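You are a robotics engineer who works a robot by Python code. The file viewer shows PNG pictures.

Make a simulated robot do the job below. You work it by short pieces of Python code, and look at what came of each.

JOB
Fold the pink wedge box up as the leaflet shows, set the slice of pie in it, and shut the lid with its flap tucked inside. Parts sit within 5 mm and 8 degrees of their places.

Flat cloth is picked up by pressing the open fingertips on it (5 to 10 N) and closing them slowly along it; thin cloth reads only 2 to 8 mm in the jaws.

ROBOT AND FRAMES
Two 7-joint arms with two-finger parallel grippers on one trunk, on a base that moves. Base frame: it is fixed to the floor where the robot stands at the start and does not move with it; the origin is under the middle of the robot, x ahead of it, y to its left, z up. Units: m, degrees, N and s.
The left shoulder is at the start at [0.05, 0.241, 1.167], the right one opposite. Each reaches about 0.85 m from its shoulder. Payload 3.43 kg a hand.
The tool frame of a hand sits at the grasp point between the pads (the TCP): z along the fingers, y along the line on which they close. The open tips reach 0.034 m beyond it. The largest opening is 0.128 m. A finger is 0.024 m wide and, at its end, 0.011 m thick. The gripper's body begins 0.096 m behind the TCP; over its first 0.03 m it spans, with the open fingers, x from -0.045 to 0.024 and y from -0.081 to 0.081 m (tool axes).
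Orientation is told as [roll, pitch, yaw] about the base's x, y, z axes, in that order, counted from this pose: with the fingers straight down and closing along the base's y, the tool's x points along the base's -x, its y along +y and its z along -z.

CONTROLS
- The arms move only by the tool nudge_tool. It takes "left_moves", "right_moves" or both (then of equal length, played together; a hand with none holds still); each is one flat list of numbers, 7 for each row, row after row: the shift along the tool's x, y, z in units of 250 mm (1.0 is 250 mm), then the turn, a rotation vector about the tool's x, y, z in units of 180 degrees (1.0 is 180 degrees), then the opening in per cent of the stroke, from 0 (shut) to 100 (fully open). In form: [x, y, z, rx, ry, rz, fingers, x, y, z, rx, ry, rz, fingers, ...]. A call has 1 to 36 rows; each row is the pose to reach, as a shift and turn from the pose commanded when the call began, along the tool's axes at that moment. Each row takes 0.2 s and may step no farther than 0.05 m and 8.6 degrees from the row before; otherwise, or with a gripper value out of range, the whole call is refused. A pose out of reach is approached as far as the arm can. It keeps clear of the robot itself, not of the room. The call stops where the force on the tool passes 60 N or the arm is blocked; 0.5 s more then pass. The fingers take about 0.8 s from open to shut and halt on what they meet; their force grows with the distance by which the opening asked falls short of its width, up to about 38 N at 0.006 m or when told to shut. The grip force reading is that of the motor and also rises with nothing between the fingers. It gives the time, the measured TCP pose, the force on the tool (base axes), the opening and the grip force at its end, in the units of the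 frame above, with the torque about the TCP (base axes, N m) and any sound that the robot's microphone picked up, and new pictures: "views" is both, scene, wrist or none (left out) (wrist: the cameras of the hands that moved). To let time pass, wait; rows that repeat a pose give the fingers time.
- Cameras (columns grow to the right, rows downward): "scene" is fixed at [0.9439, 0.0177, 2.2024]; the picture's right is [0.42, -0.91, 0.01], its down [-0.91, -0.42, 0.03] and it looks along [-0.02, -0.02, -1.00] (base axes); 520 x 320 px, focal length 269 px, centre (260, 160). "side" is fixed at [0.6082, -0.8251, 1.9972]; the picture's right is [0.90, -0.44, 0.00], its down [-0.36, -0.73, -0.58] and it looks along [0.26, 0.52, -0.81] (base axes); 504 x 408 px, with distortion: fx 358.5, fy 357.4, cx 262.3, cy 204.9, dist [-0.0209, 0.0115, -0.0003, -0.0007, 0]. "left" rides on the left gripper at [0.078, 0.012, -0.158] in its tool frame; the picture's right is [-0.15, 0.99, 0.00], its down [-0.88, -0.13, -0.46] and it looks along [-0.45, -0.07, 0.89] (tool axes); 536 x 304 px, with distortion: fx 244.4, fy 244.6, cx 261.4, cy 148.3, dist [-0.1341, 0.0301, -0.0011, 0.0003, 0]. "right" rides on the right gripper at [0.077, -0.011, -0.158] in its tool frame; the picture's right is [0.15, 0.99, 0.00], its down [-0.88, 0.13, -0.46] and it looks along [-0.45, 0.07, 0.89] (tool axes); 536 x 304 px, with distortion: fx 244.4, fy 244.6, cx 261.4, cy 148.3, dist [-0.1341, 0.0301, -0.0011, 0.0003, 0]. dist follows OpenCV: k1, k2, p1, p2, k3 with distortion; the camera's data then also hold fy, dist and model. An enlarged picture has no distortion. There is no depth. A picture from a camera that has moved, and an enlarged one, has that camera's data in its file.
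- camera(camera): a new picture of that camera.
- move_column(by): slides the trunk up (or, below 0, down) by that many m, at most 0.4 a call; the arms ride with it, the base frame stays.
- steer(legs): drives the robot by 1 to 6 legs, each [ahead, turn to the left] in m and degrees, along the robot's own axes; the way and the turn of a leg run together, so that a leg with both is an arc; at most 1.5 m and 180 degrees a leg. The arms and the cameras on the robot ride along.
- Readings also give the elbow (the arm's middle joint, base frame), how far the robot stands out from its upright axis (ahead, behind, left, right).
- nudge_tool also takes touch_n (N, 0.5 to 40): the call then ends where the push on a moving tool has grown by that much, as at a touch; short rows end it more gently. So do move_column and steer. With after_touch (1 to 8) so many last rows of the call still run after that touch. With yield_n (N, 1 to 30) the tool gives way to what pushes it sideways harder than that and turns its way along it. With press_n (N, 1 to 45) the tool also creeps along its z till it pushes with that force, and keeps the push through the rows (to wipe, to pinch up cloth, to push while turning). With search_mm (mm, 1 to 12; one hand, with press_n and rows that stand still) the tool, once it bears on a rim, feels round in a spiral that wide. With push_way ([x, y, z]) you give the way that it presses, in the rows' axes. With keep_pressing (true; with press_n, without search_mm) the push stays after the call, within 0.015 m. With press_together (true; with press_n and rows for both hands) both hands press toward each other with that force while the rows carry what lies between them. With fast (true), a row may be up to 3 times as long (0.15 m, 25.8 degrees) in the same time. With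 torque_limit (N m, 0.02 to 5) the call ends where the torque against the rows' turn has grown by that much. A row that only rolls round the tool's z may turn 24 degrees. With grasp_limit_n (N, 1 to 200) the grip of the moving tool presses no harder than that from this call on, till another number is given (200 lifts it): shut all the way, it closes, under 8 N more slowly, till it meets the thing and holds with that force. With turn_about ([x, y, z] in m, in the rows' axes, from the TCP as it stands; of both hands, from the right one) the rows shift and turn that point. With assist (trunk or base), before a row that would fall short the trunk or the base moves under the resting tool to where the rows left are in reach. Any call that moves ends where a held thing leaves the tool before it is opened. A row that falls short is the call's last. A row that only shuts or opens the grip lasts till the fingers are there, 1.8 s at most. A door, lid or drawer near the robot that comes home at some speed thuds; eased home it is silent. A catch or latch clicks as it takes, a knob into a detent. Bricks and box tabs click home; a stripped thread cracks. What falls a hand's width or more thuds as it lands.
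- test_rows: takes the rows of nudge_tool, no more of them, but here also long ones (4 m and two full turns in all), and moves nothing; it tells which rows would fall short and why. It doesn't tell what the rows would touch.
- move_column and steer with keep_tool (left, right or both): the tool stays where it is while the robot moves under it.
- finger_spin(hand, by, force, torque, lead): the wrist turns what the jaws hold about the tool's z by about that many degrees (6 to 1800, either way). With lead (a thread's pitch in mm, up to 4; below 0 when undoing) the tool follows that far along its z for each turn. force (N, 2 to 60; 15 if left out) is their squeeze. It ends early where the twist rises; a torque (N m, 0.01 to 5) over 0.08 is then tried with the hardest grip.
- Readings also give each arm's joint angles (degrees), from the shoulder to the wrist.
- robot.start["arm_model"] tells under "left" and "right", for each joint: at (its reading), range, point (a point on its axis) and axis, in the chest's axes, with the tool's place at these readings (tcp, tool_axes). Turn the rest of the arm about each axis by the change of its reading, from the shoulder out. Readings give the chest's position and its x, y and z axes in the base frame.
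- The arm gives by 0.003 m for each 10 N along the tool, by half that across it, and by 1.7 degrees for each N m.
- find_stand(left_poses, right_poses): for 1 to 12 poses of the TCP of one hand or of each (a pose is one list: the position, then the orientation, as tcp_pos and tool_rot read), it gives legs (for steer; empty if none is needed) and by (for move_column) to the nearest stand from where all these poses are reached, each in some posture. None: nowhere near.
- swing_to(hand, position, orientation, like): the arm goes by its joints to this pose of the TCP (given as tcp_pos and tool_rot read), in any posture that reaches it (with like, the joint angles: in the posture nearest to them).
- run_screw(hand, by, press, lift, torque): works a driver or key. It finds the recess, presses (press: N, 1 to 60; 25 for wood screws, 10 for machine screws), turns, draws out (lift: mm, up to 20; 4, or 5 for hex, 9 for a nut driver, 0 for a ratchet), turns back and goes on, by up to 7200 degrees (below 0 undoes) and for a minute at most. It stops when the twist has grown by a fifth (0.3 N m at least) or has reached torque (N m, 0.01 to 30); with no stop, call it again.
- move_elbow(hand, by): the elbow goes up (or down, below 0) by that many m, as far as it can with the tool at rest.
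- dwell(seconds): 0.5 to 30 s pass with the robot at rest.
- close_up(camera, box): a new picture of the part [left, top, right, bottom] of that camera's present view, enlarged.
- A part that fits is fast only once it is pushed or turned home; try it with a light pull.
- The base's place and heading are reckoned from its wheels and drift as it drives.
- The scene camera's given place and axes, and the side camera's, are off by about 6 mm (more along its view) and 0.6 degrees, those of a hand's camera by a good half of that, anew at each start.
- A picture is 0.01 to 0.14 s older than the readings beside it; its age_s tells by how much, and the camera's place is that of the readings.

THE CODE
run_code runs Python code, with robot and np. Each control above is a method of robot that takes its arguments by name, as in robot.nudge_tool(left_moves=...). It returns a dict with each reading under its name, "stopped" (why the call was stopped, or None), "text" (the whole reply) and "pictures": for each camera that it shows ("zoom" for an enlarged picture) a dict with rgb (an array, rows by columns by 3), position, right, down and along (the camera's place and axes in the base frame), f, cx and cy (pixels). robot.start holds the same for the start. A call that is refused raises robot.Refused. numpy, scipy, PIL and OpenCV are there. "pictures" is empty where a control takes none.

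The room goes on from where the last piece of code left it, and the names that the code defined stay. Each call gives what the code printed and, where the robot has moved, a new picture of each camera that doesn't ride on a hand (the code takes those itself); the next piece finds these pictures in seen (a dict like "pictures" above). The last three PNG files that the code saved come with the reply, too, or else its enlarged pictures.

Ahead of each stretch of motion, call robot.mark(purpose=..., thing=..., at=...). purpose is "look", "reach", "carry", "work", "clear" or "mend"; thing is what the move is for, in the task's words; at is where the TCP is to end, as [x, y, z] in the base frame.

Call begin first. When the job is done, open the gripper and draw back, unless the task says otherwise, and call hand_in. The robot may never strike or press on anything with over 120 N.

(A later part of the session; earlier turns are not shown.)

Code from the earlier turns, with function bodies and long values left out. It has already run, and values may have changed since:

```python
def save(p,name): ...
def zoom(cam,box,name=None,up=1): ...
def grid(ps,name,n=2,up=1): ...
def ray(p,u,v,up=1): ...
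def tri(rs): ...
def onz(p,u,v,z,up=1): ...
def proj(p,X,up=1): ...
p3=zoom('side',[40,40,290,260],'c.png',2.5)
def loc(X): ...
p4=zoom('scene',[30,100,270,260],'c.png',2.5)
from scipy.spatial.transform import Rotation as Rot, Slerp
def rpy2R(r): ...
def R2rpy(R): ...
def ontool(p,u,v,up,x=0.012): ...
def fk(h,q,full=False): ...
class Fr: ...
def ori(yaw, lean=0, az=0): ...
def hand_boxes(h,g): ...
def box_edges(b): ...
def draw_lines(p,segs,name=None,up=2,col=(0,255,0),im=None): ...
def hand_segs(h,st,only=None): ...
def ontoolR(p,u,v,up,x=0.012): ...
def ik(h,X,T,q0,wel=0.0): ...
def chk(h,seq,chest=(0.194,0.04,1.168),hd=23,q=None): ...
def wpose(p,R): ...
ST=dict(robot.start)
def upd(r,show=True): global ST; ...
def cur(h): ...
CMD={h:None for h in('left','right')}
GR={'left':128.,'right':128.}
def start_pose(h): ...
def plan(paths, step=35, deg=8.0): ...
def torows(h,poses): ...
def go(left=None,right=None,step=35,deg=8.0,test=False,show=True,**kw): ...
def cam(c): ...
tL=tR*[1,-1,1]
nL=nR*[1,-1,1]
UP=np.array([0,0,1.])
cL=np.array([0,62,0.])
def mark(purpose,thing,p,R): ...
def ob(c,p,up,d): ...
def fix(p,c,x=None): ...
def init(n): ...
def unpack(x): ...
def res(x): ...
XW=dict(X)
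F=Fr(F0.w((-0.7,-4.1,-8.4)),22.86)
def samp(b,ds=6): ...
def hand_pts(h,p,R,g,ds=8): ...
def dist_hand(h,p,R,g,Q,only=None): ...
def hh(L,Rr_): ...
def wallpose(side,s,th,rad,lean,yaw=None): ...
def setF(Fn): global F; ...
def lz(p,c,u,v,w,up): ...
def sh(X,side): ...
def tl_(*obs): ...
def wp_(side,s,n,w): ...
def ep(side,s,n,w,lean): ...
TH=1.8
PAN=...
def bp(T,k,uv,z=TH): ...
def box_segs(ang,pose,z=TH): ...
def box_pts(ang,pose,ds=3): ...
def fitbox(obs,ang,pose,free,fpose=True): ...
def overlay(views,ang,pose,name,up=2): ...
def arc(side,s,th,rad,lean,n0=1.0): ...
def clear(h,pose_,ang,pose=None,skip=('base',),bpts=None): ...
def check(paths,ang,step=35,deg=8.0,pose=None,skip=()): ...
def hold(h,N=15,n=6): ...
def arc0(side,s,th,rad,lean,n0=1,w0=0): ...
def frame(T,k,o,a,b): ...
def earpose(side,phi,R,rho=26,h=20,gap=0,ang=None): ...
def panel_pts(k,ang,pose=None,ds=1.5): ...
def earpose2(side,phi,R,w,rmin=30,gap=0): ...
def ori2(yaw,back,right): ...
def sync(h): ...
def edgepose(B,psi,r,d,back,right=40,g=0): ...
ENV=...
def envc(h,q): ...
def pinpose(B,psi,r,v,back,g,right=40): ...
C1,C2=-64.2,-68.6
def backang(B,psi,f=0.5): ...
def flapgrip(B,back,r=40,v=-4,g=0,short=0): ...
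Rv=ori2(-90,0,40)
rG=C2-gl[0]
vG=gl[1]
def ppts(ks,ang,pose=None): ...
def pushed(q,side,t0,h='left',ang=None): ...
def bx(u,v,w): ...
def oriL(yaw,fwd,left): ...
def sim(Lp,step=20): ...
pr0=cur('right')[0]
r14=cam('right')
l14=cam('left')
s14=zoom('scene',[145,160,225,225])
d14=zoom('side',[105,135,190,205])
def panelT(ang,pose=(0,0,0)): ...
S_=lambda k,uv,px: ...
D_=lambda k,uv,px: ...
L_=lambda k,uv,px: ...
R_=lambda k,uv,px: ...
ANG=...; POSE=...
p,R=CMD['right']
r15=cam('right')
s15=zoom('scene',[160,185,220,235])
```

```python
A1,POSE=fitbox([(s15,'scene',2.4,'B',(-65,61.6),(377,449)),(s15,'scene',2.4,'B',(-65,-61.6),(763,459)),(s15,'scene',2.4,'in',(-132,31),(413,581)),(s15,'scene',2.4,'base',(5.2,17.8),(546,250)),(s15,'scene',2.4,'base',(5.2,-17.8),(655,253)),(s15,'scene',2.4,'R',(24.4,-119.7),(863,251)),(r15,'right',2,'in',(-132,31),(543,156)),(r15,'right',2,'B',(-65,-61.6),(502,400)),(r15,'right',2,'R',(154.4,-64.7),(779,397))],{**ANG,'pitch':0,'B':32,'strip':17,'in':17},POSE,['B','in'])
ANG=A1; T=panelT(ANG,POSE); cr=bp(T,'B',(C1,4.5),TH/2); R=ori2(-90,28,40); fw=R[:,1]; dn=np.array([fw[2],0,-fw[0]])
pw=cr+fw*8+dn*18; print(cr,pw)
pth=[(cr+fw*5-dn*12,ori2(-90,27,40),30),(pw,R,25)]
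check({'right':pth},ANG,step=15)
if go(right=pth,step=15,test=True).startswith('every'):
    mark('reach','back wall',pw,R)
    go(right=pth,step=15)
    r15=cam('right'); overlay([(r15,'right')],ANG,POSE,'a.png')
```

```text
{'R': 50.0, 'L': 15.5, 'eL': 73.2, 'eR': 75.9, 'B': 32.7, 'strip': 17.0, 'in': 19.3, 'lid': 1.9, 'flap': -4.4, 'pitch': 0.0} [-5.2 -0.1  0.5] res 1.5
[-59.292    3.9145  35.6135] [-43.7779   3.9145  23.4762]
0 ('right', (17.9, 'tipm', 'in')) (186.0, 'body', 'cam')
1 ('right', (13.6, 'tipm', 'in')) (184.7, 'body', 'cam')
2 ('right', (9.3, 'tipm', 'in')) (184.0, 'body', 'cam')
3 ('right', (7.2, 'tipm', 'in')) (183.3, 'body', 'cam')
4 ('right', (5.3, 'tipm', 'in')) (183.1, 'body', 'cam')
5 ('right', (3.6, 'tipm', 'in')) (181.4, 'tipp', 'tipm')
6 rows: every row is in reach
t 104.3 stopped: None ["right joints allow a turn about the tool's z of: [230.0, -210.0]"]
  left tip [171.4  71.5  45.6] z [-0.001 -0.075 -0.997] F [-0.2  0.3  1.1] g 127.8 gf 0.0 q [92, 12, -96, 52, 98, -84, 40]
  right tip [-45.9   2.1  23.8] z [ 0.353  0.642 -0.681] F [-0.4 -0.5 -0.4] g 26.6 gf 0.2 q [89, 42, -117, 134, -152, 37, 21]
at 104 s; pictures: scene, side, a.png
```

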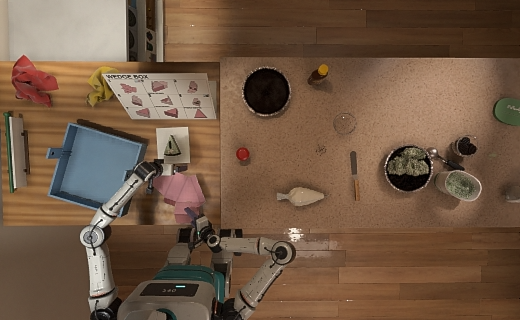

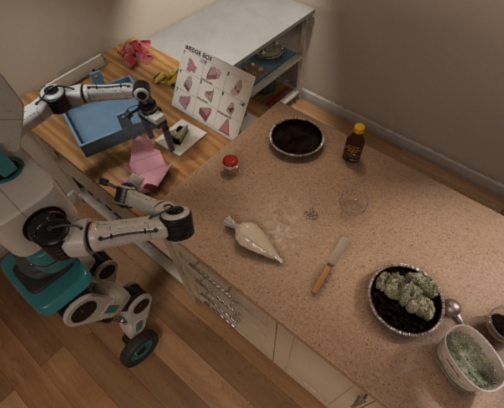

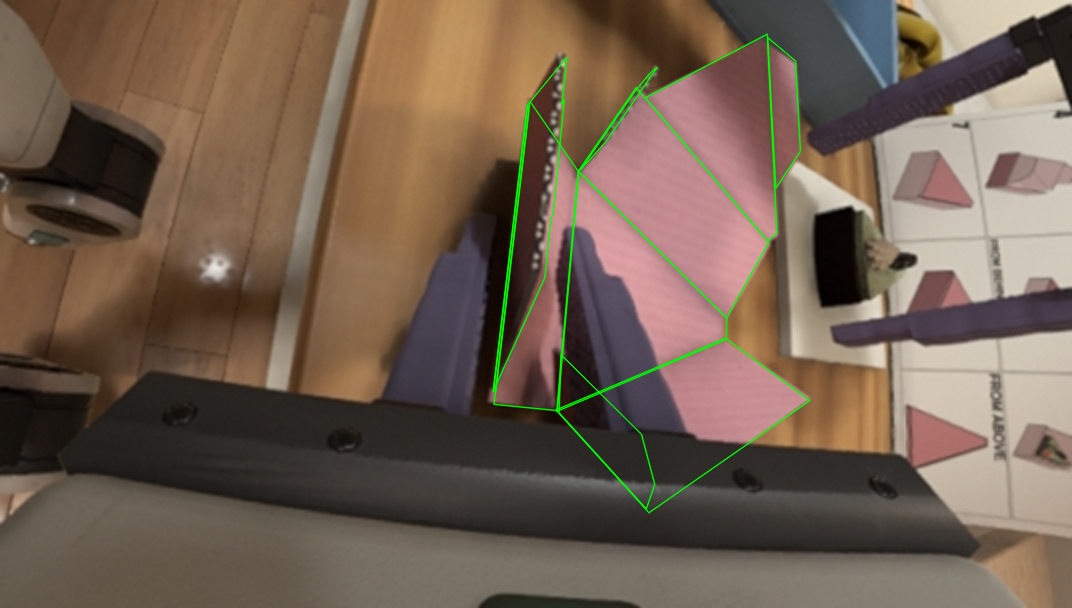

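```python
mark('work','hold the back wall',pw+UP*19.5,R)
go(right=[(pw+UP*1,R,0)],grasp_limit_n=9)
go(right=[(pw+UP*20+[-3,0,0],R,0)],step=4)
r15=cam('right'); s15=zoom('scene',[145,165,225,230]); l15=cam('left'); grid([l15,r15],'a.png',1,2); grid([s15],'b.png',1,2.4); d15=zoom('side',[105,135,190,205],'c.png',2)
```

```text
t 105.5 stopped: None ["right joints allow a turn about the tool's z of: [230.0, -210.0]"]
  left tip [171.5  71.4  45.7] z [-0.001 -0.075 -0.997] F [ 0.7 -0.1 -0.1] g 127.8 gf 0.0 q [92, 12, -96, 52, 98, -84, 40]
  right tip [-44.8   3.9  26.9] z [ 0.353  0.642 -0.681] F [ 0.2 -1.4  0.3] g 12.2 gf 1.4 q [89, 42, -116, 134, -152, 37, 21]
t 107.3 stopped: None ["right joints allow a turn about the tool's z of: [230.0, -220.0]"]
  left tip [171.5  71.5  45.7] z [-0.001 -0.075 -0.997] F [-0.8 -0.5  1. ] g 127.8 gf 0.1 q [92, 12, -96, 52, 98, -84, 40]
  right tip [-47.8   3.5  44.3] z [ 0.353  0.643 -0.68 ] F [ 0.3 -0.   1.1] g 1.8 gf 8.2 q [92, 42, -116, 136, -149, 39, 21]
at 107 s; pictures: scene, side, a.png, b.png, c.png
```

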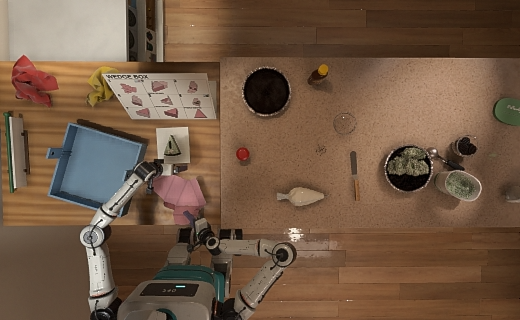

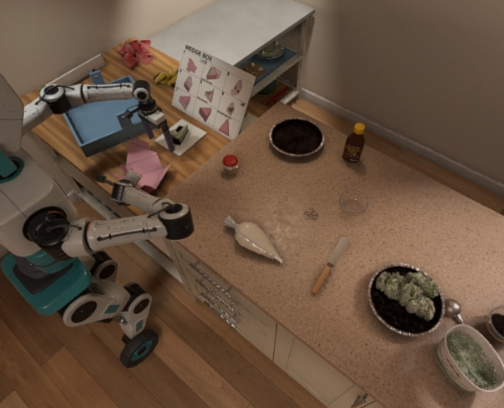

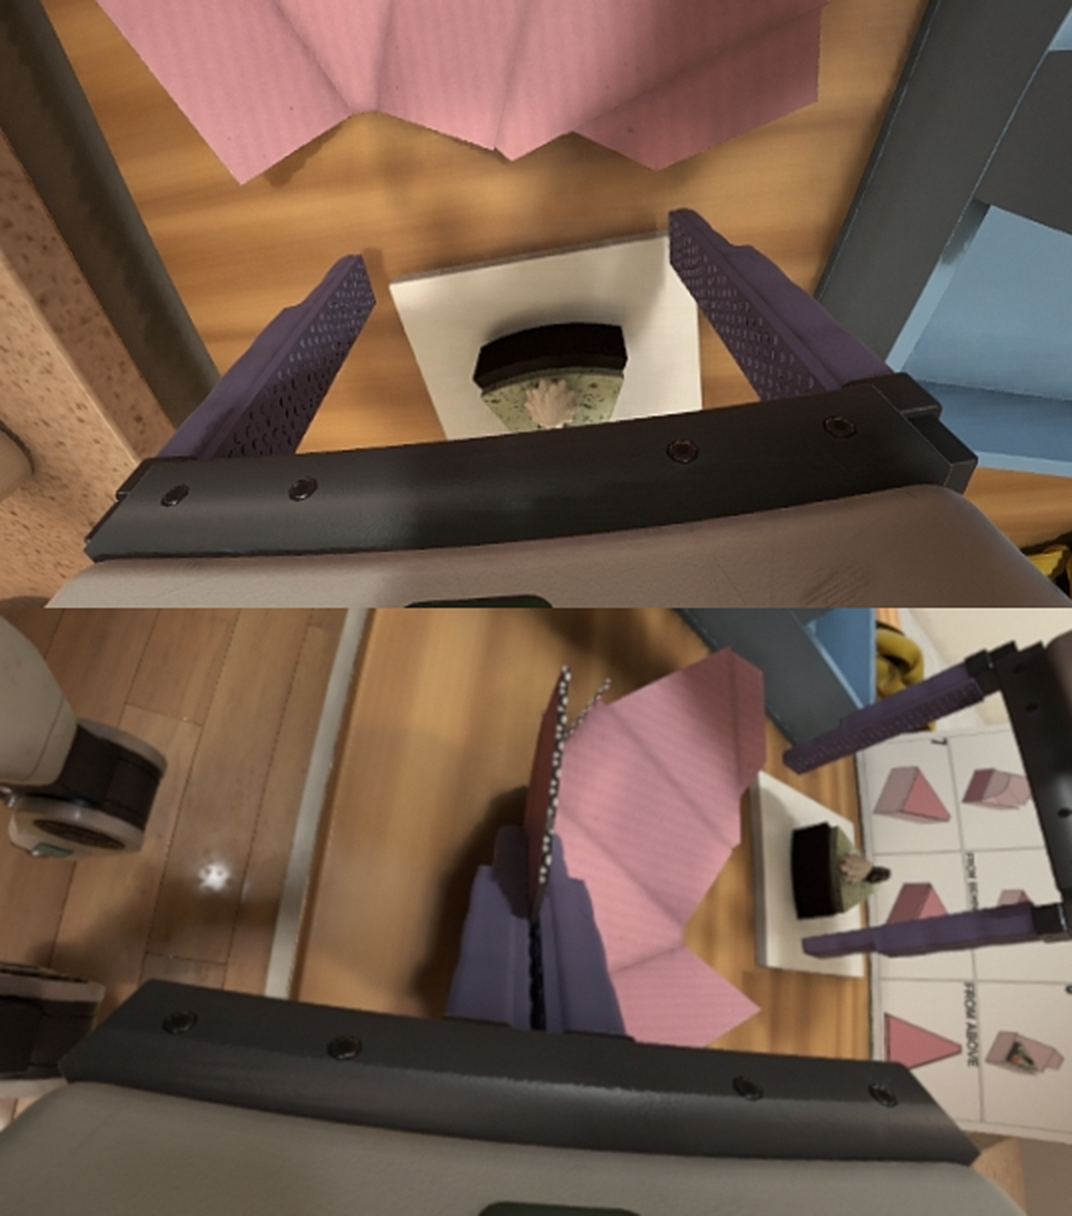

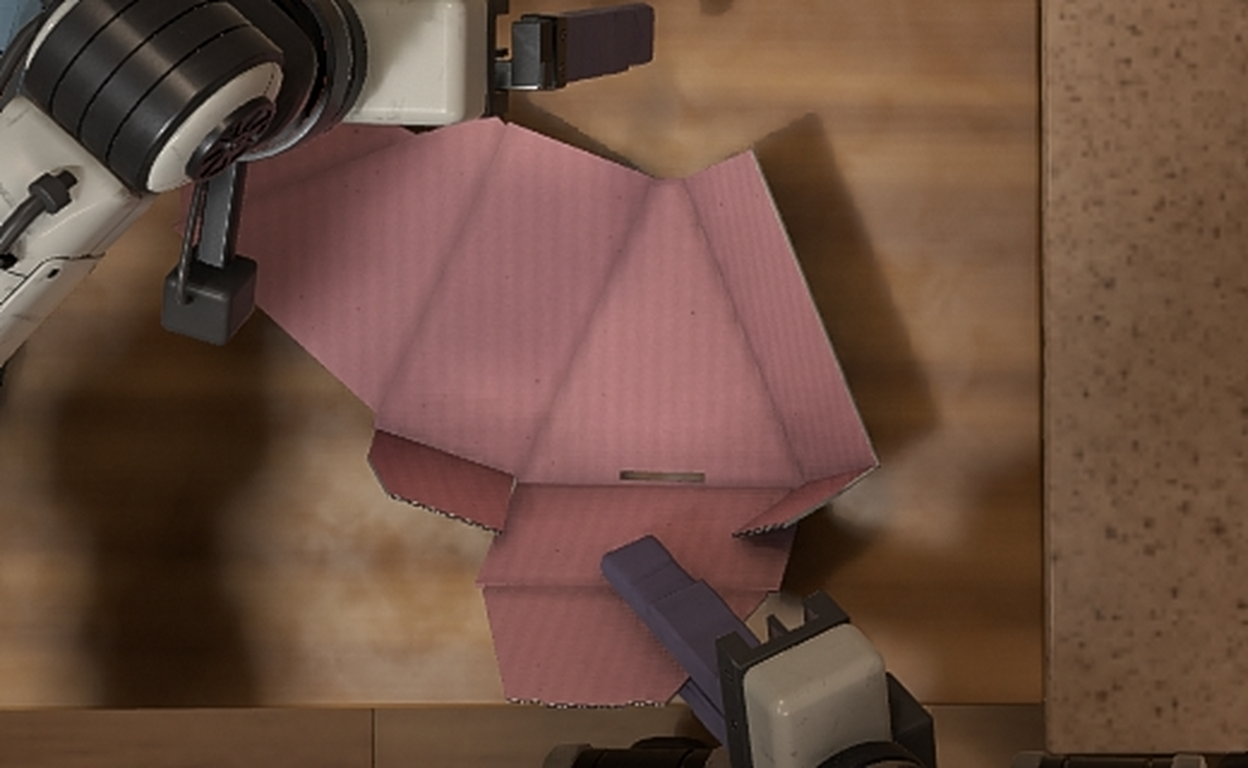

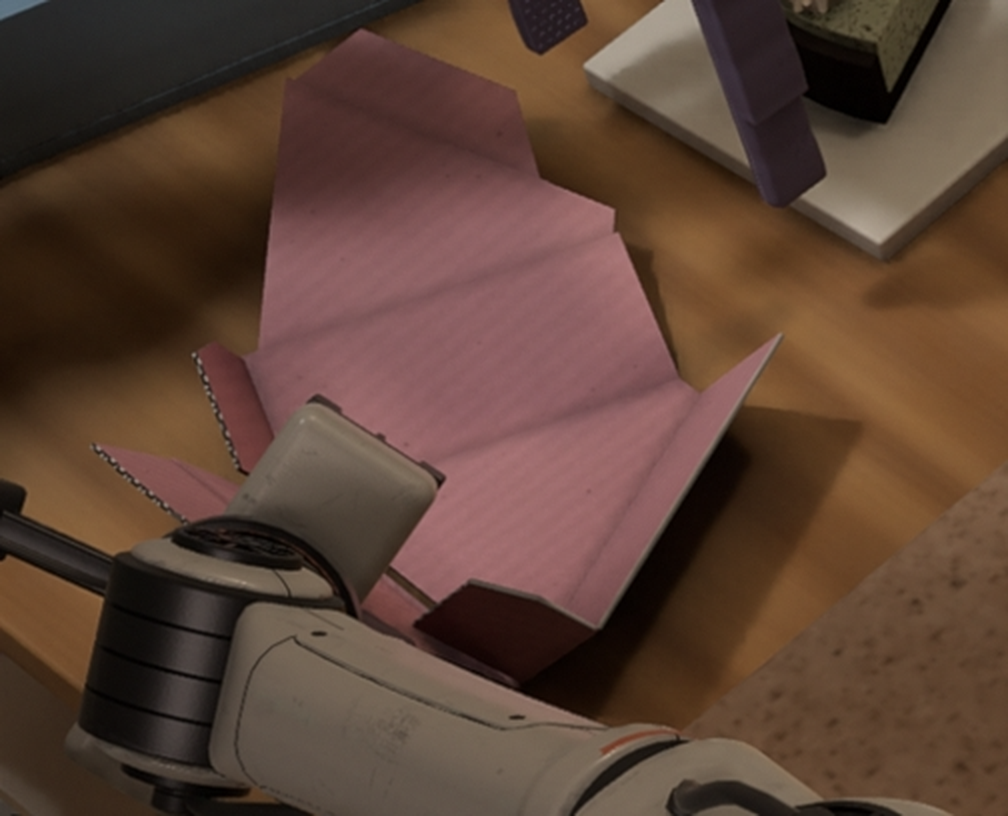

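```python
S_=lambda k,uv,px:(s15,'scene',2.4,k,uv,px); D_=lambda k,uv,px:(d15,'side',2,k,uv,px); L_=lambda k,uv,px:(l15,'left',2,k,uv,px); R_=lambda k,uv,px:(r15,'right',2,k,uv,(px[0],px[1]-608))
ANG,POSE=fitbox([S_('base',(130,7),(652,178)),S_('base',(130,-7),(684,178)),S_('R',(154.4,-64.7),(752,151)),S_('R',(24.4,-119.7),(877,464)),S_('B',(-65,61.6),(476,585)),S_('in',(-132,31),(507,699)),S_('eL',(-36.8,79.3),(500,531)),S_('eL',(-18.2,123.4),(387,493)),S_('eR',(-36.8,-79.3),(733,535)),S_('L',(24.2,119.2),(372,428)),
 D_('base',(130,7),(679,378)),D_('R',(154.4,-64.7),(780,335)),D_('R',(24.4,-119.7),(598,627)),D_('lid',(113,195),(286,79)),D_('flap',(146.2,192.1),(361,29)),D_('flap',(168.9,134.4),(514,91)),D_('lid',(160.2,72.4),(614,209)),D_('in',(-132,31),(95,442)),D_('eL',(-18.2,123.4),(196,353)),
 L_('R',(154.4,-64.7),(241,186)),L_('flap',(146.2,192.1),(818,101)),L_('flap',(168.9,134.4),(656,171)),L_('lid',(160.2,72.4),(512,162)),L_('base',(130,-7),(349,114)),R_('R',(154.4,-64.7),(760,1012))],
 {**ANG,'B':62,'strip':0,'in':0},(-25,0,0),['R','L','lid','flap','eL','eR','B','pitch'])
def oriW(yaw,out,back):
    return Rot.from_rotvec(nL*np.radians(-back)).as_matrix()@ori(yaw,out,67.07)
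def lidpt(s,h): q=cL+tL*s+nL*h; return (q[0],q[1])
def rodpose(th,lid,s,h,d,R,g=0,yy=None):
    T=panelT({**ANG,'L':th,'lid':lid},POSE); X=bp(T,'lid' if h>62 else 'L',lidpt(s,h),0)
    return (X-R@np.array([12,(-10.5-g/2) if yy is None else yy,-2-d]),R,g)
q1=rodpose(ANG['L'],ANG['lid'],32,119,14,oriW(67,35,14)); print(q1[0],(q1[0]+q1[1]@[-12,11,-2])[2])
Lp2=[((150,110,75),oriL(15,0,8),70),((85,150,85),oriW(42,18,6),10),(q1[0]+[-18,12,45],oriW(62,32,12),0),(q1[0]+[-16,12,2],q1[1],0),(q1[0]+[-2,2,0],q1[1],0)]
Lp3=[rodpose(th,lid,32,119,d,oriW(67,o,b)) for th,lid,d,o,b in [(22,4,14,35,14),(30,6,14,35,14),(38,7,14,35,14),(46,8,14,34,13),(54,9,14,30,11),(62,10,14,26,8)]]
Lp4=[rodpose(68,9,48,98,0,oriW(67,24,4)),rodpose(73,6,72,82,0,oriW(67,21,0),10),rodpose(77,3,80,66,0,oriW(67,18,0),30,15),rodpose(79,1,100,56,0,oriW(67,15,0),52,26),rodpose(79,0,113,53,0,oriW(60,13,-2),72,36),rodpose(79,0,116,52,0,oriW(40,11,-3),92,46),rodpose(79,0,116,52,0,oriW(20,9,-4),104,52),rodpose(78,0,116,50,0,oriL(0,8,3),112,56)]
check({'left':Lp2},ANG,step=30)
Rnow=(*cur('right'),2)
for q in Lp3+Lp4: print(q[0].round(),pushed(q,'L',15,ang={**ANG,'lid':0}),pushed(q,'R',ANG['R']),hh(q,Rnow),clear('left',q,{**ANG,'L':79},skip=('base','L','lid','flap','R'))[0])
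go(left=Lp2+Lp3+Lp4,test=True,step=100,deg=20)
```

```text
{'R': 45.4, 'L': 16.8, 'eL': 72.2, 'eR': 82.5, 'B': 60.4, 'strip': 0.0, 'in': 0.0, 'lid': 6.0, 'flap': -7.9, 'pitch': 1.1} [-22.    2.3   0.3] res 1.6
[ 46.6277 158.2418  19.1513] 11.39728202945745
0 ('left', (10.5, 'tipp', 'flap')) (188.5, 'body', 'cam')
1 ('left', (19.9, 'tipp', 'flap')) (200.0, 'body', 'cam')
2 ('left', (19.0, 'tipp', 'flap')) (193.3, 'tipp', 'tipm')
3 ('left', (20.5, 'tipp', 'flap')) (186.9, 'tipp', 'tipm')
4 ('left', (22.3, 'tipp', 'flap')) (181.8, 'tipp', 'tipm')
5 ('left', (25.0, 'tipp', 'lid')) (178.2, 'tipp', 'tipm')
6 ('left', (20.2, 'tipp', 'lid')) (170.9, 'tipp', 'tipm')
7 ('left', (19.5, 'tipm', 'lid')) (165.7, 'tipp', 'tipm')
8 ('left', (24.4, 'tipm', 'lid')) (162.9, 'tipp', 'tipm')
9 ('left', (16.7, 'tipm', 'lid')) (163.2, 'tipp', 'tipm')
10 ('left', (15.0, 'tipm', 'lid')) (166.0, 'tipp', 'tipm')
11 ('left', (3.0, 'tipm', 'lid')) (163.4, 'tipp', 'tipp')
[ 46. 155.  27.] (24, (0.2, 'tipm')) (45, (163.0, 'tipm')) (157.7, 'tipp', 'tipp') (94.0, 'tipp', 'eL')
[ 43. 147.  44.] (15, (6.4, 'tipp')) (45, (161.5, 'tipm')) (147.4, 'tipp', 'tipp') (82.4, 'tipp', 'eL')
[ 39. 138.  58.] (15, (21.3, 'tipp')) (45, (159.8, 'tipm')) (137.0, 'tipp', 'tipp') (70.9, 'tipp', 'eL')
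[ 34. 126.  71.] (15, (35.7, 'tipp')) (45, (157.8, 'tipm')) (126.1, 'tipp', 'tipp') (60.3, 'tipp', 'eL')
[ 29. 115.  81.] (15, (49.8, 'tipp')) (45, (155.3, 'tipm')) (115.3, 'tipp', 'tipp') (51.5, 'tipp', 'eL')
[ 22. 102.  90.] (15, (62.9, 'tipp')) (45, (152.0, 'tipm')) (104.2, 'tipp', 'tipp') (45.2, 'tipp', 'eL')
[31. 89. 87.] (15, (63.5, 'tipp')) (45, (136.9, 'tipm')) (97.5, 'tipp', 'tipp') (44.7, 'tipp', 'eL')
[44. 73. 75.] (15, (54.9, 'tipp')) (45, (110.4, 'tipm')) (90.3, 'tipp', 'tipp') (45.6, 'tipp', 'eL')
[77. 52. 60.] (15, (44.1, 'tipp')) (45, (72.2, 'tipm')) (98.4, 'tipp', 'tipp') (69.7, 'tipp', 'eL')
[104.  36.  51.] (15, (37.1, 'tipp')) (45, (50.8, 'tipm')) (109.6, 'tipp', 'tipp') (89.4, 'tipp', 'eL')
[124.  23.  48.] (15, (34.9, 'tipp')) (45, (44.0, 'tipm')) (119.5, 'tipp', 'tipp') (102.6, 'tipp', 'eL')
[129.   2.  50.] (15, (34.1, 'tipp')) (45, (25.2, 'tipm')) (121.5, 'body', 'cam') (106.7, 'tipp', 'eL')
[119. -15.  52.] (15, (35.3, 'tipp')) (45, (24.0, 'tipm')) (110.7, 'body', 'cam') (109.1, 'tipp', 'eL')
[102. -26.  49.] (15, (35.0, 'tipp')) (45, (21.5, 'tipm')) (95.9, 'body', 'cam') (95.3, 'tipm', 'eR')
22 rows: every row is in reach
at 107 s; pictures: scene, side
```

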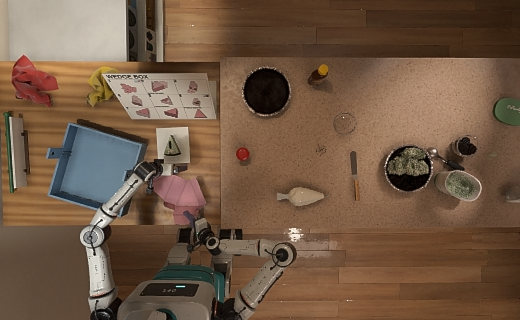

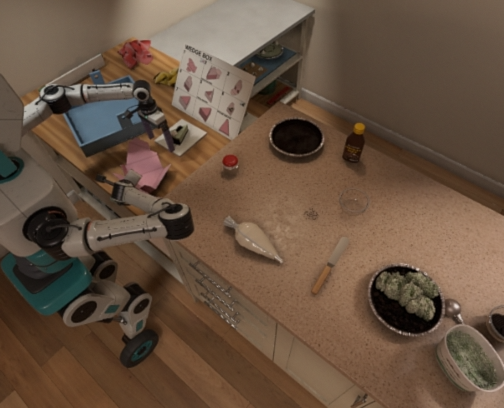

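```python
pa,e=tl_((p4,'scene',528,350,2.5),(p3,'side',456,328,2.5)); pb,e2=tl_((p4,'scene',512,405,2.5),(p3,'side',406,343,2.5)); print(pa,pb,e,e2)
ta,e=tl_((p4,'scene',613,217,2.5),(p3,'side',605,343,2.5)); tb,e2=tl_((p4,'scene',506,585,2.5),(p3,'side',243,493,2.5)); print(ta,tb,e,e2)
ENV['tray']=np.vstack([np.linspace(ta,tb,90)]+[np.linspace(pa,pb,14)+[0,-4,-k] for k in range(0,60,6)])
ENV['pie']=np.vstack([np.linspace(F.l(XW[a]),F.l(XW[b]),20) for a,b in [('PLcrust','PRcrust'),('PLtop','Ptiptop'),('PRtop','Ptiptop'),('plate3','plate4')]])
def envmin(h,path,step=30): 
    ps=plan({h:path},step)[h]; return {k:min(dist_hand(h,*q,Q) for q in ps) for k,Q in ENV.items()}
q1=rodpose(ANG['L'],ANG['lid'],32,119,18,oriW(67,35,14))
Lp2=[((150,110,80),oriL(15,0,8),70),((85,150,88),oriW(42,18,6),10),(q1[0]+[-18,12,48],oriW(62,32,12),0),(q1[0]+[-16,12,2],q1[1],0),(q1[0]+[-2,2,0],q1[1],0)]
Lp3=[rodpose(th,lid,32,119,d,oriW(67,o,b)) for th,lid,d,o,b in [(22,7,18,35,14),(30,7,18,35,14),(38,7,18,35,14),(46,8,18,34,13),(54,8,18,30,11),(62,9,18,26,8)]]
print(envmin('left',Lp2+Lp3))
if envmin('left',Lp2+Lp3)['tray'][0]>10:
    sync('right'); sync('left'); p,R=CMD['right']
    mark('reach','lid and left side wall',*q1[:2])
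    go(Lp2,[(p-UP*1.5,R,0)]*5,step=30,grasp_limit_n=30)
    r15=cam('right'); l15=cam('left'); overlay([(l15,'left'),(r15,'right')],{**ANG,'pitch':0.4},POSE,'a.png')
    print(cur('left')[0]-CMD['left'][0])
```

```text
[160.9278 251.7451 144.3368] [113.259  260.0564 153.3224] [1.9 1.9] [0.7 0.7]
[282.204  209.4399  71.1021] [-68.0853 302.7597  73.5343] [3.2 3.2] [0.3 0.3]
{'counter': (203.3, 'tipm'), 'table': (132.3, 'tipp'), 'tray': (-2.8, 'body'), 'pie': (51.2, 'tipp')}
at 107 s; pictures: none, as the robot has not moved
```

```python
q1=rodpose(ANG['L'],ANG['lid'],28,110,18,oriW(67,22,24))
Lp2=[((140,95,85),oriL(15,-2,3),70),((70,125,88),oriW(42,8,12),10),(q1[0]+[-18,8,48],oriW(62,19,22),0),(q1[0]+[-16,8,2],q1[1],0),(q1[0]+[-2,2,0],q1[1],0)]
Lp3=[rodpose(th,lid,28,110,d,oriW(67,o,b)) for th,lid,d,o,b in [(22,7,18,22,24),(30,7,18,22,24),(38,7,18,23,23),(46,8,18,24,21),(54,8,18,25,17),(62,9,18,25,12)]]
Lp4[0]=rodpose(68,8,45,90,0,oriW(67,24,6))
e=envmin('left',Lp2+Lp3+Lp4); print(e,(q1[0]+q1[1]@[-12,11,-2])[2]); check({'left':Lp2},ANG,step=30); print([hh(q,Rnow)[0] for q in Lp3])
if e['tray'][0]>14 and go(left=Lp2+Lp3,step=30,test=True).startswith('every'):
    sync('right'); sync('left'); p,R=CMD['right']
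    mark('reach','lid and left side wall',*q1[:2])
    go(Lp2,[(p-UP*1.5,R,0)]*5,step=30,grasp_limit_n=30)
    r15=cam('right'); l15=cam('left'); overlay([(l15,'left'),(r15,'right')],{**ANG,'pitch':0.4},POSE,'a.png')
    print(cur('left')[0]-CMD['left'][0])
```

```text
{'counter': (79.6, 'finm'), 'table': (122.9, 'tipp'), 'tray': (27.6, 'body'), 'pie': (42.5, 'tipm')} 5.545600531363036
0 ('left', (18.0, 'tipp', 'flap')) (173.1, 'body', 'cam')
1 ('left', (36.1, 'tipp', 'flap')) (170.7, 'body', 'cam')
2 ('left', (35.2, 'tipp', 'flap')) (168.5, 'body', 'cam')
3 ('left', (35.2, 'tipp', 'flap')) (167.0, 'tipp', 'tipm')
4 ('left', (37.5, 'tipp', 'lid')) (157.9, 'tipp', 'tipm')
5 ('left', (40.3, 'tipp', 'lid')) (150.3, 'tipp', 'tipm')
6 ('left', (29.0, 'tipp', 'lid')) (148.3, 'tipp', 'tipm')
7 ('left', (23.8, 'tipp', 'lid')) (149.0, 'tipp', 'tipm')
8 ('left', (22.6, 'tipm', 'lid')) (152.4, 'tipp', 'tipm')
9 ('left', (10.9, 'tipm', 'lid')) (153.3, 'tipp', 'tipm')
10 ('left', (12.3, 'tipm', 'lid')) (157.6, 'tipp', 'tipm')
11 ('left', (3.1, 'tipm', 'lid')) (159.6, 'tipp', 'tipm')
[152.3, 142.7, 132.1, 120.3, 108.7, 96.4]
18 rows: every row is in reach
t 110.2 stopped: None ["left joints allow a turn about the tool's z of: [270.0, -70.0]", "right joints allow a turn about the tool's z of: [230.0, -220.0]"]
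  left tip [ 43.9 154.7  11.8] z [ 0.199 -0.496 -0.845] F [ 0.1  0.3 -0.3] g 24.1 gf 0.0 q [83, 63, -97, 110, 97, -49, 104]
  right tip [-46.6   2.3  42.9] z [ 0.355  0.642 -0.679] F [-0.2 -0.3  0.9] g 1.4 gf 37.9 q [92, 42, -116, 136, -149, 39, 21]
[ 0.2944 -0.17   -0.6703]
at 110 s; pictures: scene, side, a.png
```

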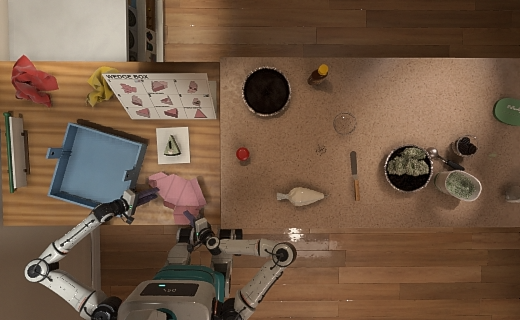

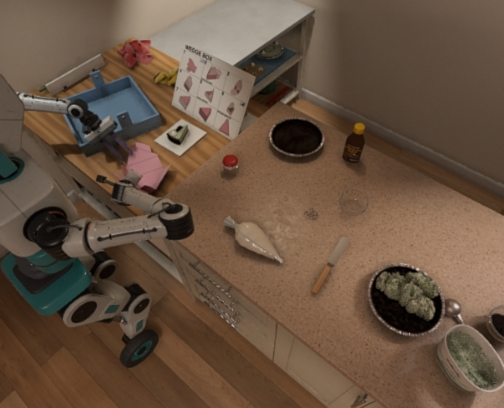

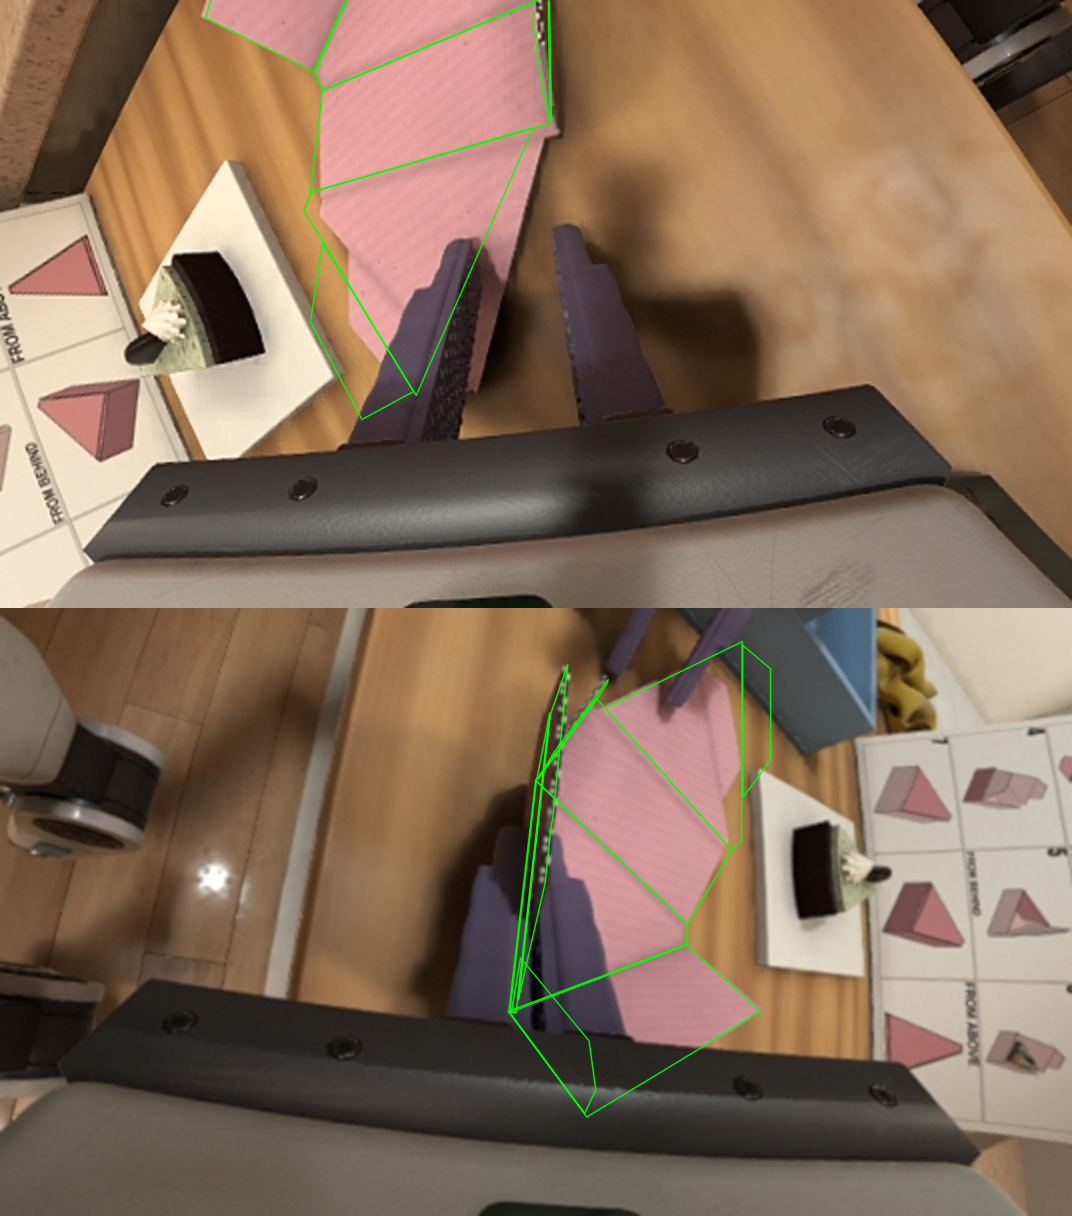

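```python
pa=zoom('scene',[145,160,225,225]); pb=zoom('side',[105,135,190,205]); pl=cam('left'); pr=cam('right')
overlay([(pa,'scene'),(pb,'side')],ANG,POSE,'a.png',2)
grid([pl,pr],'b.png',1,2)
print(pa['rgb'].shape,pb['rgb'].shape, ST['left_width'],GR,cur('left'),cur('right'))
```

```text
(320, 520, 3) (408, 504, 3) 0.0241 {'left': 0.0, 'right': 0.0} (array([ 43.8529, 154.7015,  11.7608]), array([[-0.4975, -0.8442,  0.1993],
       [-0.7943,  0.3511, -0.4958],
       [ 0.3486, -0.405 , -0.8453]])) (array([-46.6017,   2.2826,  42.9077]), array([[-0.3026,  0.8844,  0.3555],
       [ 0.7666,  0.0042,  0.6421],
       [ 0.5664,  0.4668, -0.6792]]))
at 111 s; pictures: a.png, b.png
```

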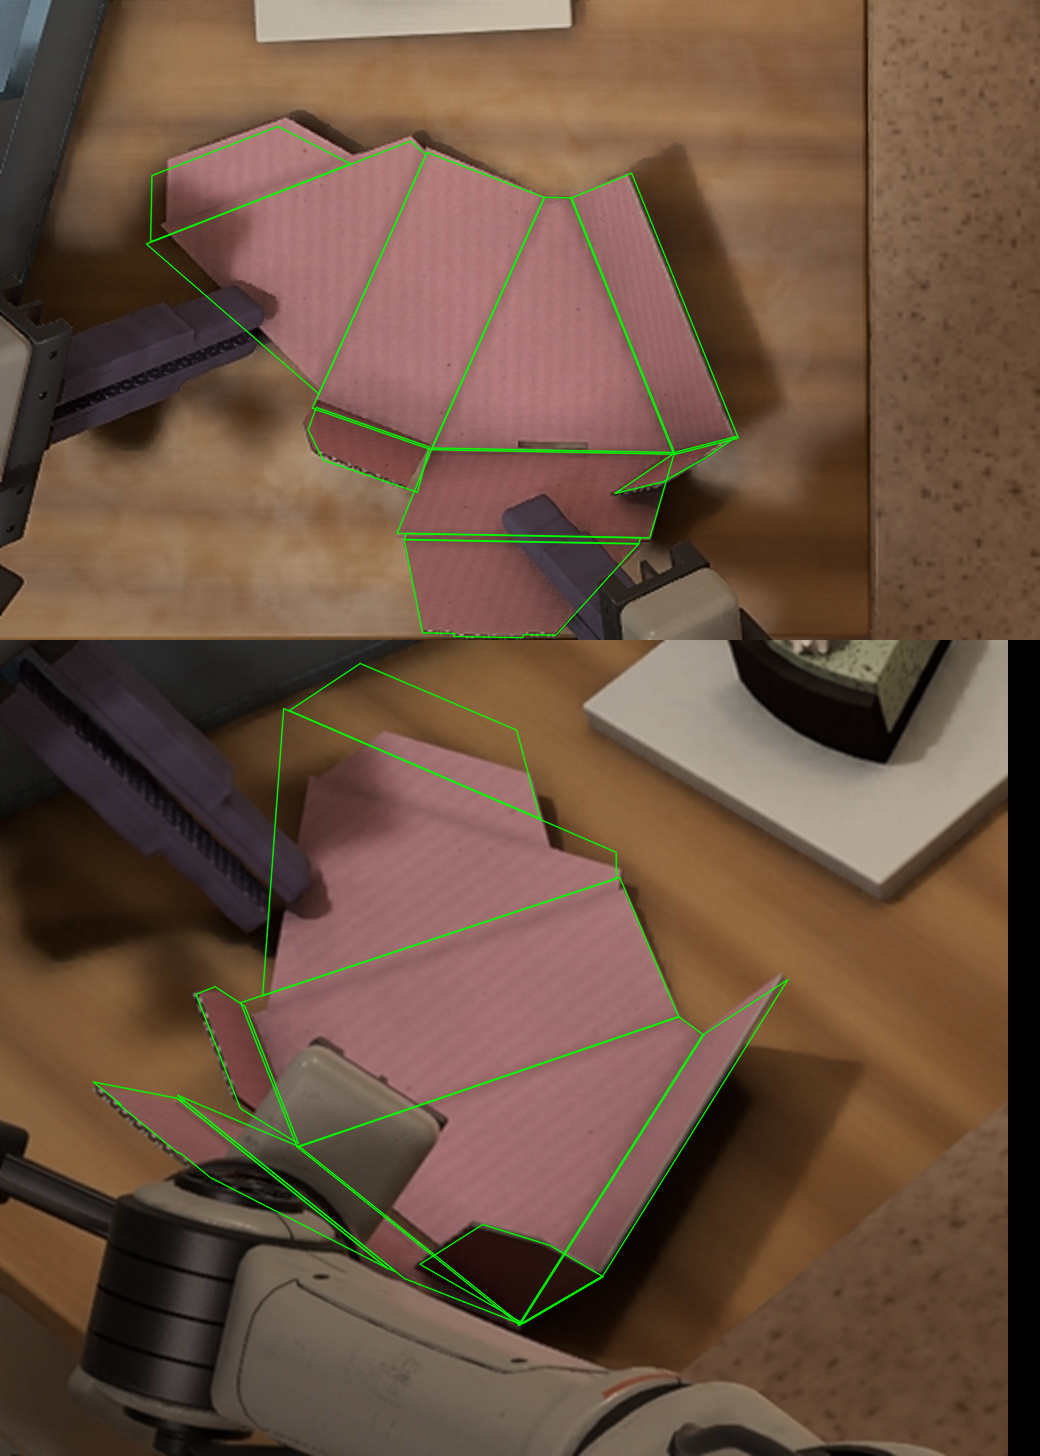

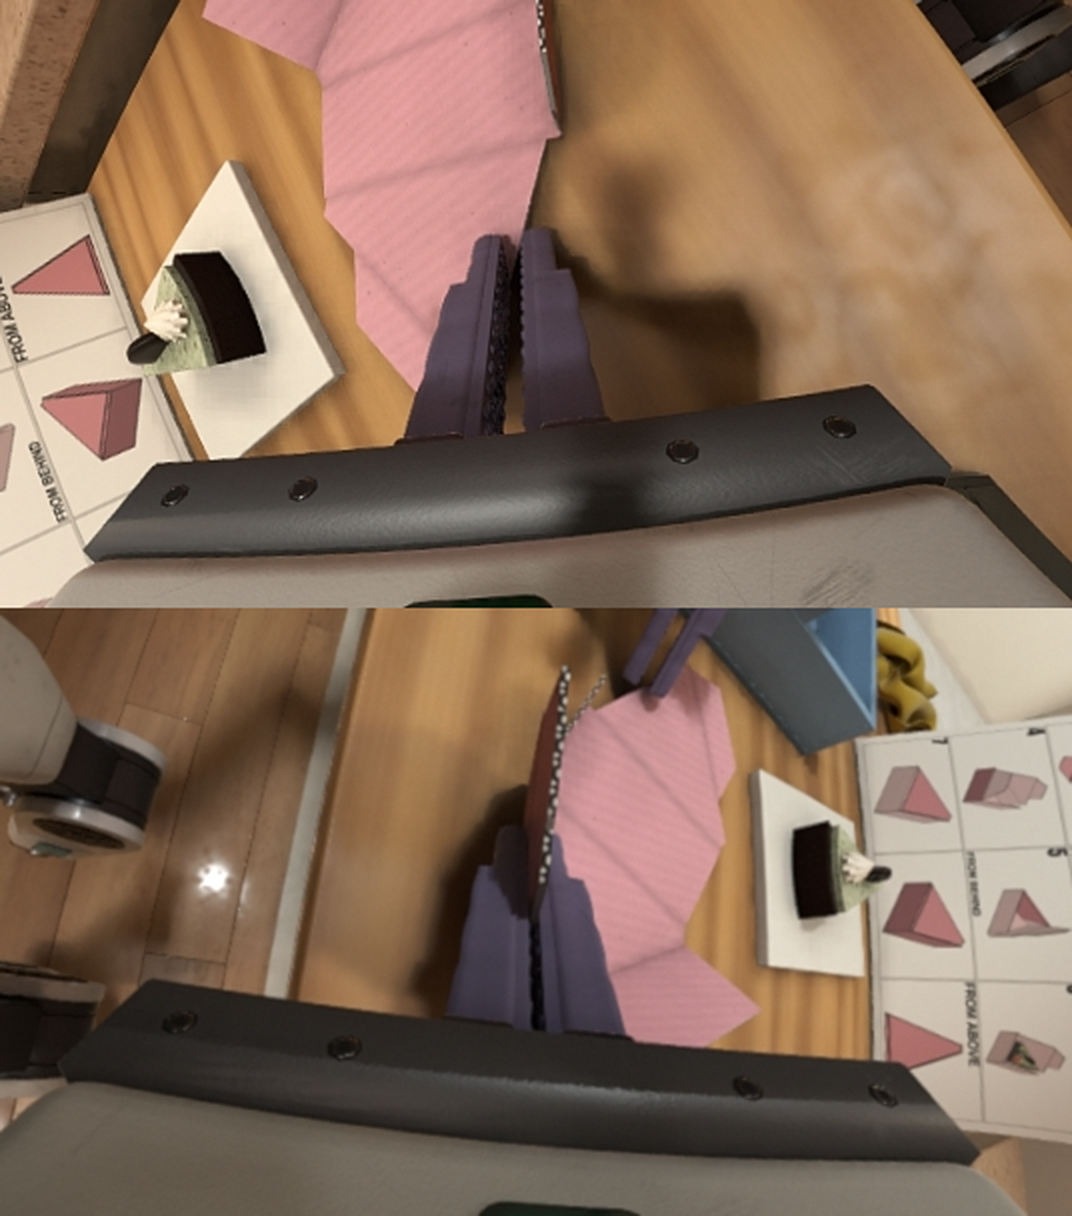

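```python
p0,R_=cur('left'); ne=np.array([-0.695,0.718,0])
Rn=oriW(67,20,32); pn=p0+ne*24+[0,0,-1]
print(pn,envmin('left',[(pn,Rn,0)]),(pn+np.array([[sx*12,sy*10.5,0] for sx in(1,-1) for sy in(1,-1)])@Rn.T).round(1))
go(left=[(pn,Rn,0)],test=True)
print([ (np.round(q[0]),q[2]) for q in Lp3]); print([ (np.round(q[0]),q[2]) for q in Lp4])
mark('mend','left side wall of the box',pn,Rn)
r=go(left=[(p0+ne*10+[0,0,3],oriW(67,21,28),0),(pn,Rn,0)],step=15,grasp_limit_n=200)
pa=zoom('scene',[145,160,225,225]); pb=zoom('side',[105,135,190,205]); pl=cam('left'); pr=cam('right')
overlay([(pa,'scene'),(pb,'side')],ANG,POSE,'a.png',2)
grid([pl,pr],'b.png',1,2)
```

```text
[ 27.1729 171.9335  10.7608] {'counter': (324.2, 'tipm'), 'table': (142.4, 'tipp'), 'tray': (12.7, 'body'), 'pie': (133.3, 'tipm')} [[ 12.6 165.9   8.7]
 [ 29.  158.9  19.8]
 [ 25.4 184.9   1.7]
 [ 41.8 178.   12.9]]
2 rows: every row is in reach
[(array([ 44., 149.,  23.]), 0), (array([ 42., 142.,  36.]), 0), (array([ 38., 134.,  48.]), 0), (array([ 33., 123.,  60.]), 0), (array([ 26., 112.,  69.]), 0), (array([ 19., 100.,  78.]), 0)]
[(array([28., 89., 79.]), 0), (array([44., 73., 75.]), 10), (array([77., 52., 60.]), 30), (array([104.,  36.,  51.]), 52), (array([124.,  23.,  48.]), 72), (array([129.,   2.,  50.]), 92), (array([119., -15.,  52.]), 104), (array([102., -26.,  49.]), 112)]
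t 111.9 stopped: None ["left joints allow a turn about the tool's z of: [270.0, -60.0]"]
  left tip [ 26.1 169.9   9.8] z [ 0.324 -0.507 -0.799] F [-0.4 -0.2  0.4] g 0.0 gf 0.0 q [80, 72, -98, 120, 86, -40, 106]
  right tip [-46.5   2.1  43. ] z [ 0.356  0.641 -0.68 ] F [ 0.3 -0.4  0.1] g 1.4 gf 37.6 q [92, 43, -116, 136, -149, 39, 21]
at 112 s; pictures: scene, side, a.png, b.png
```

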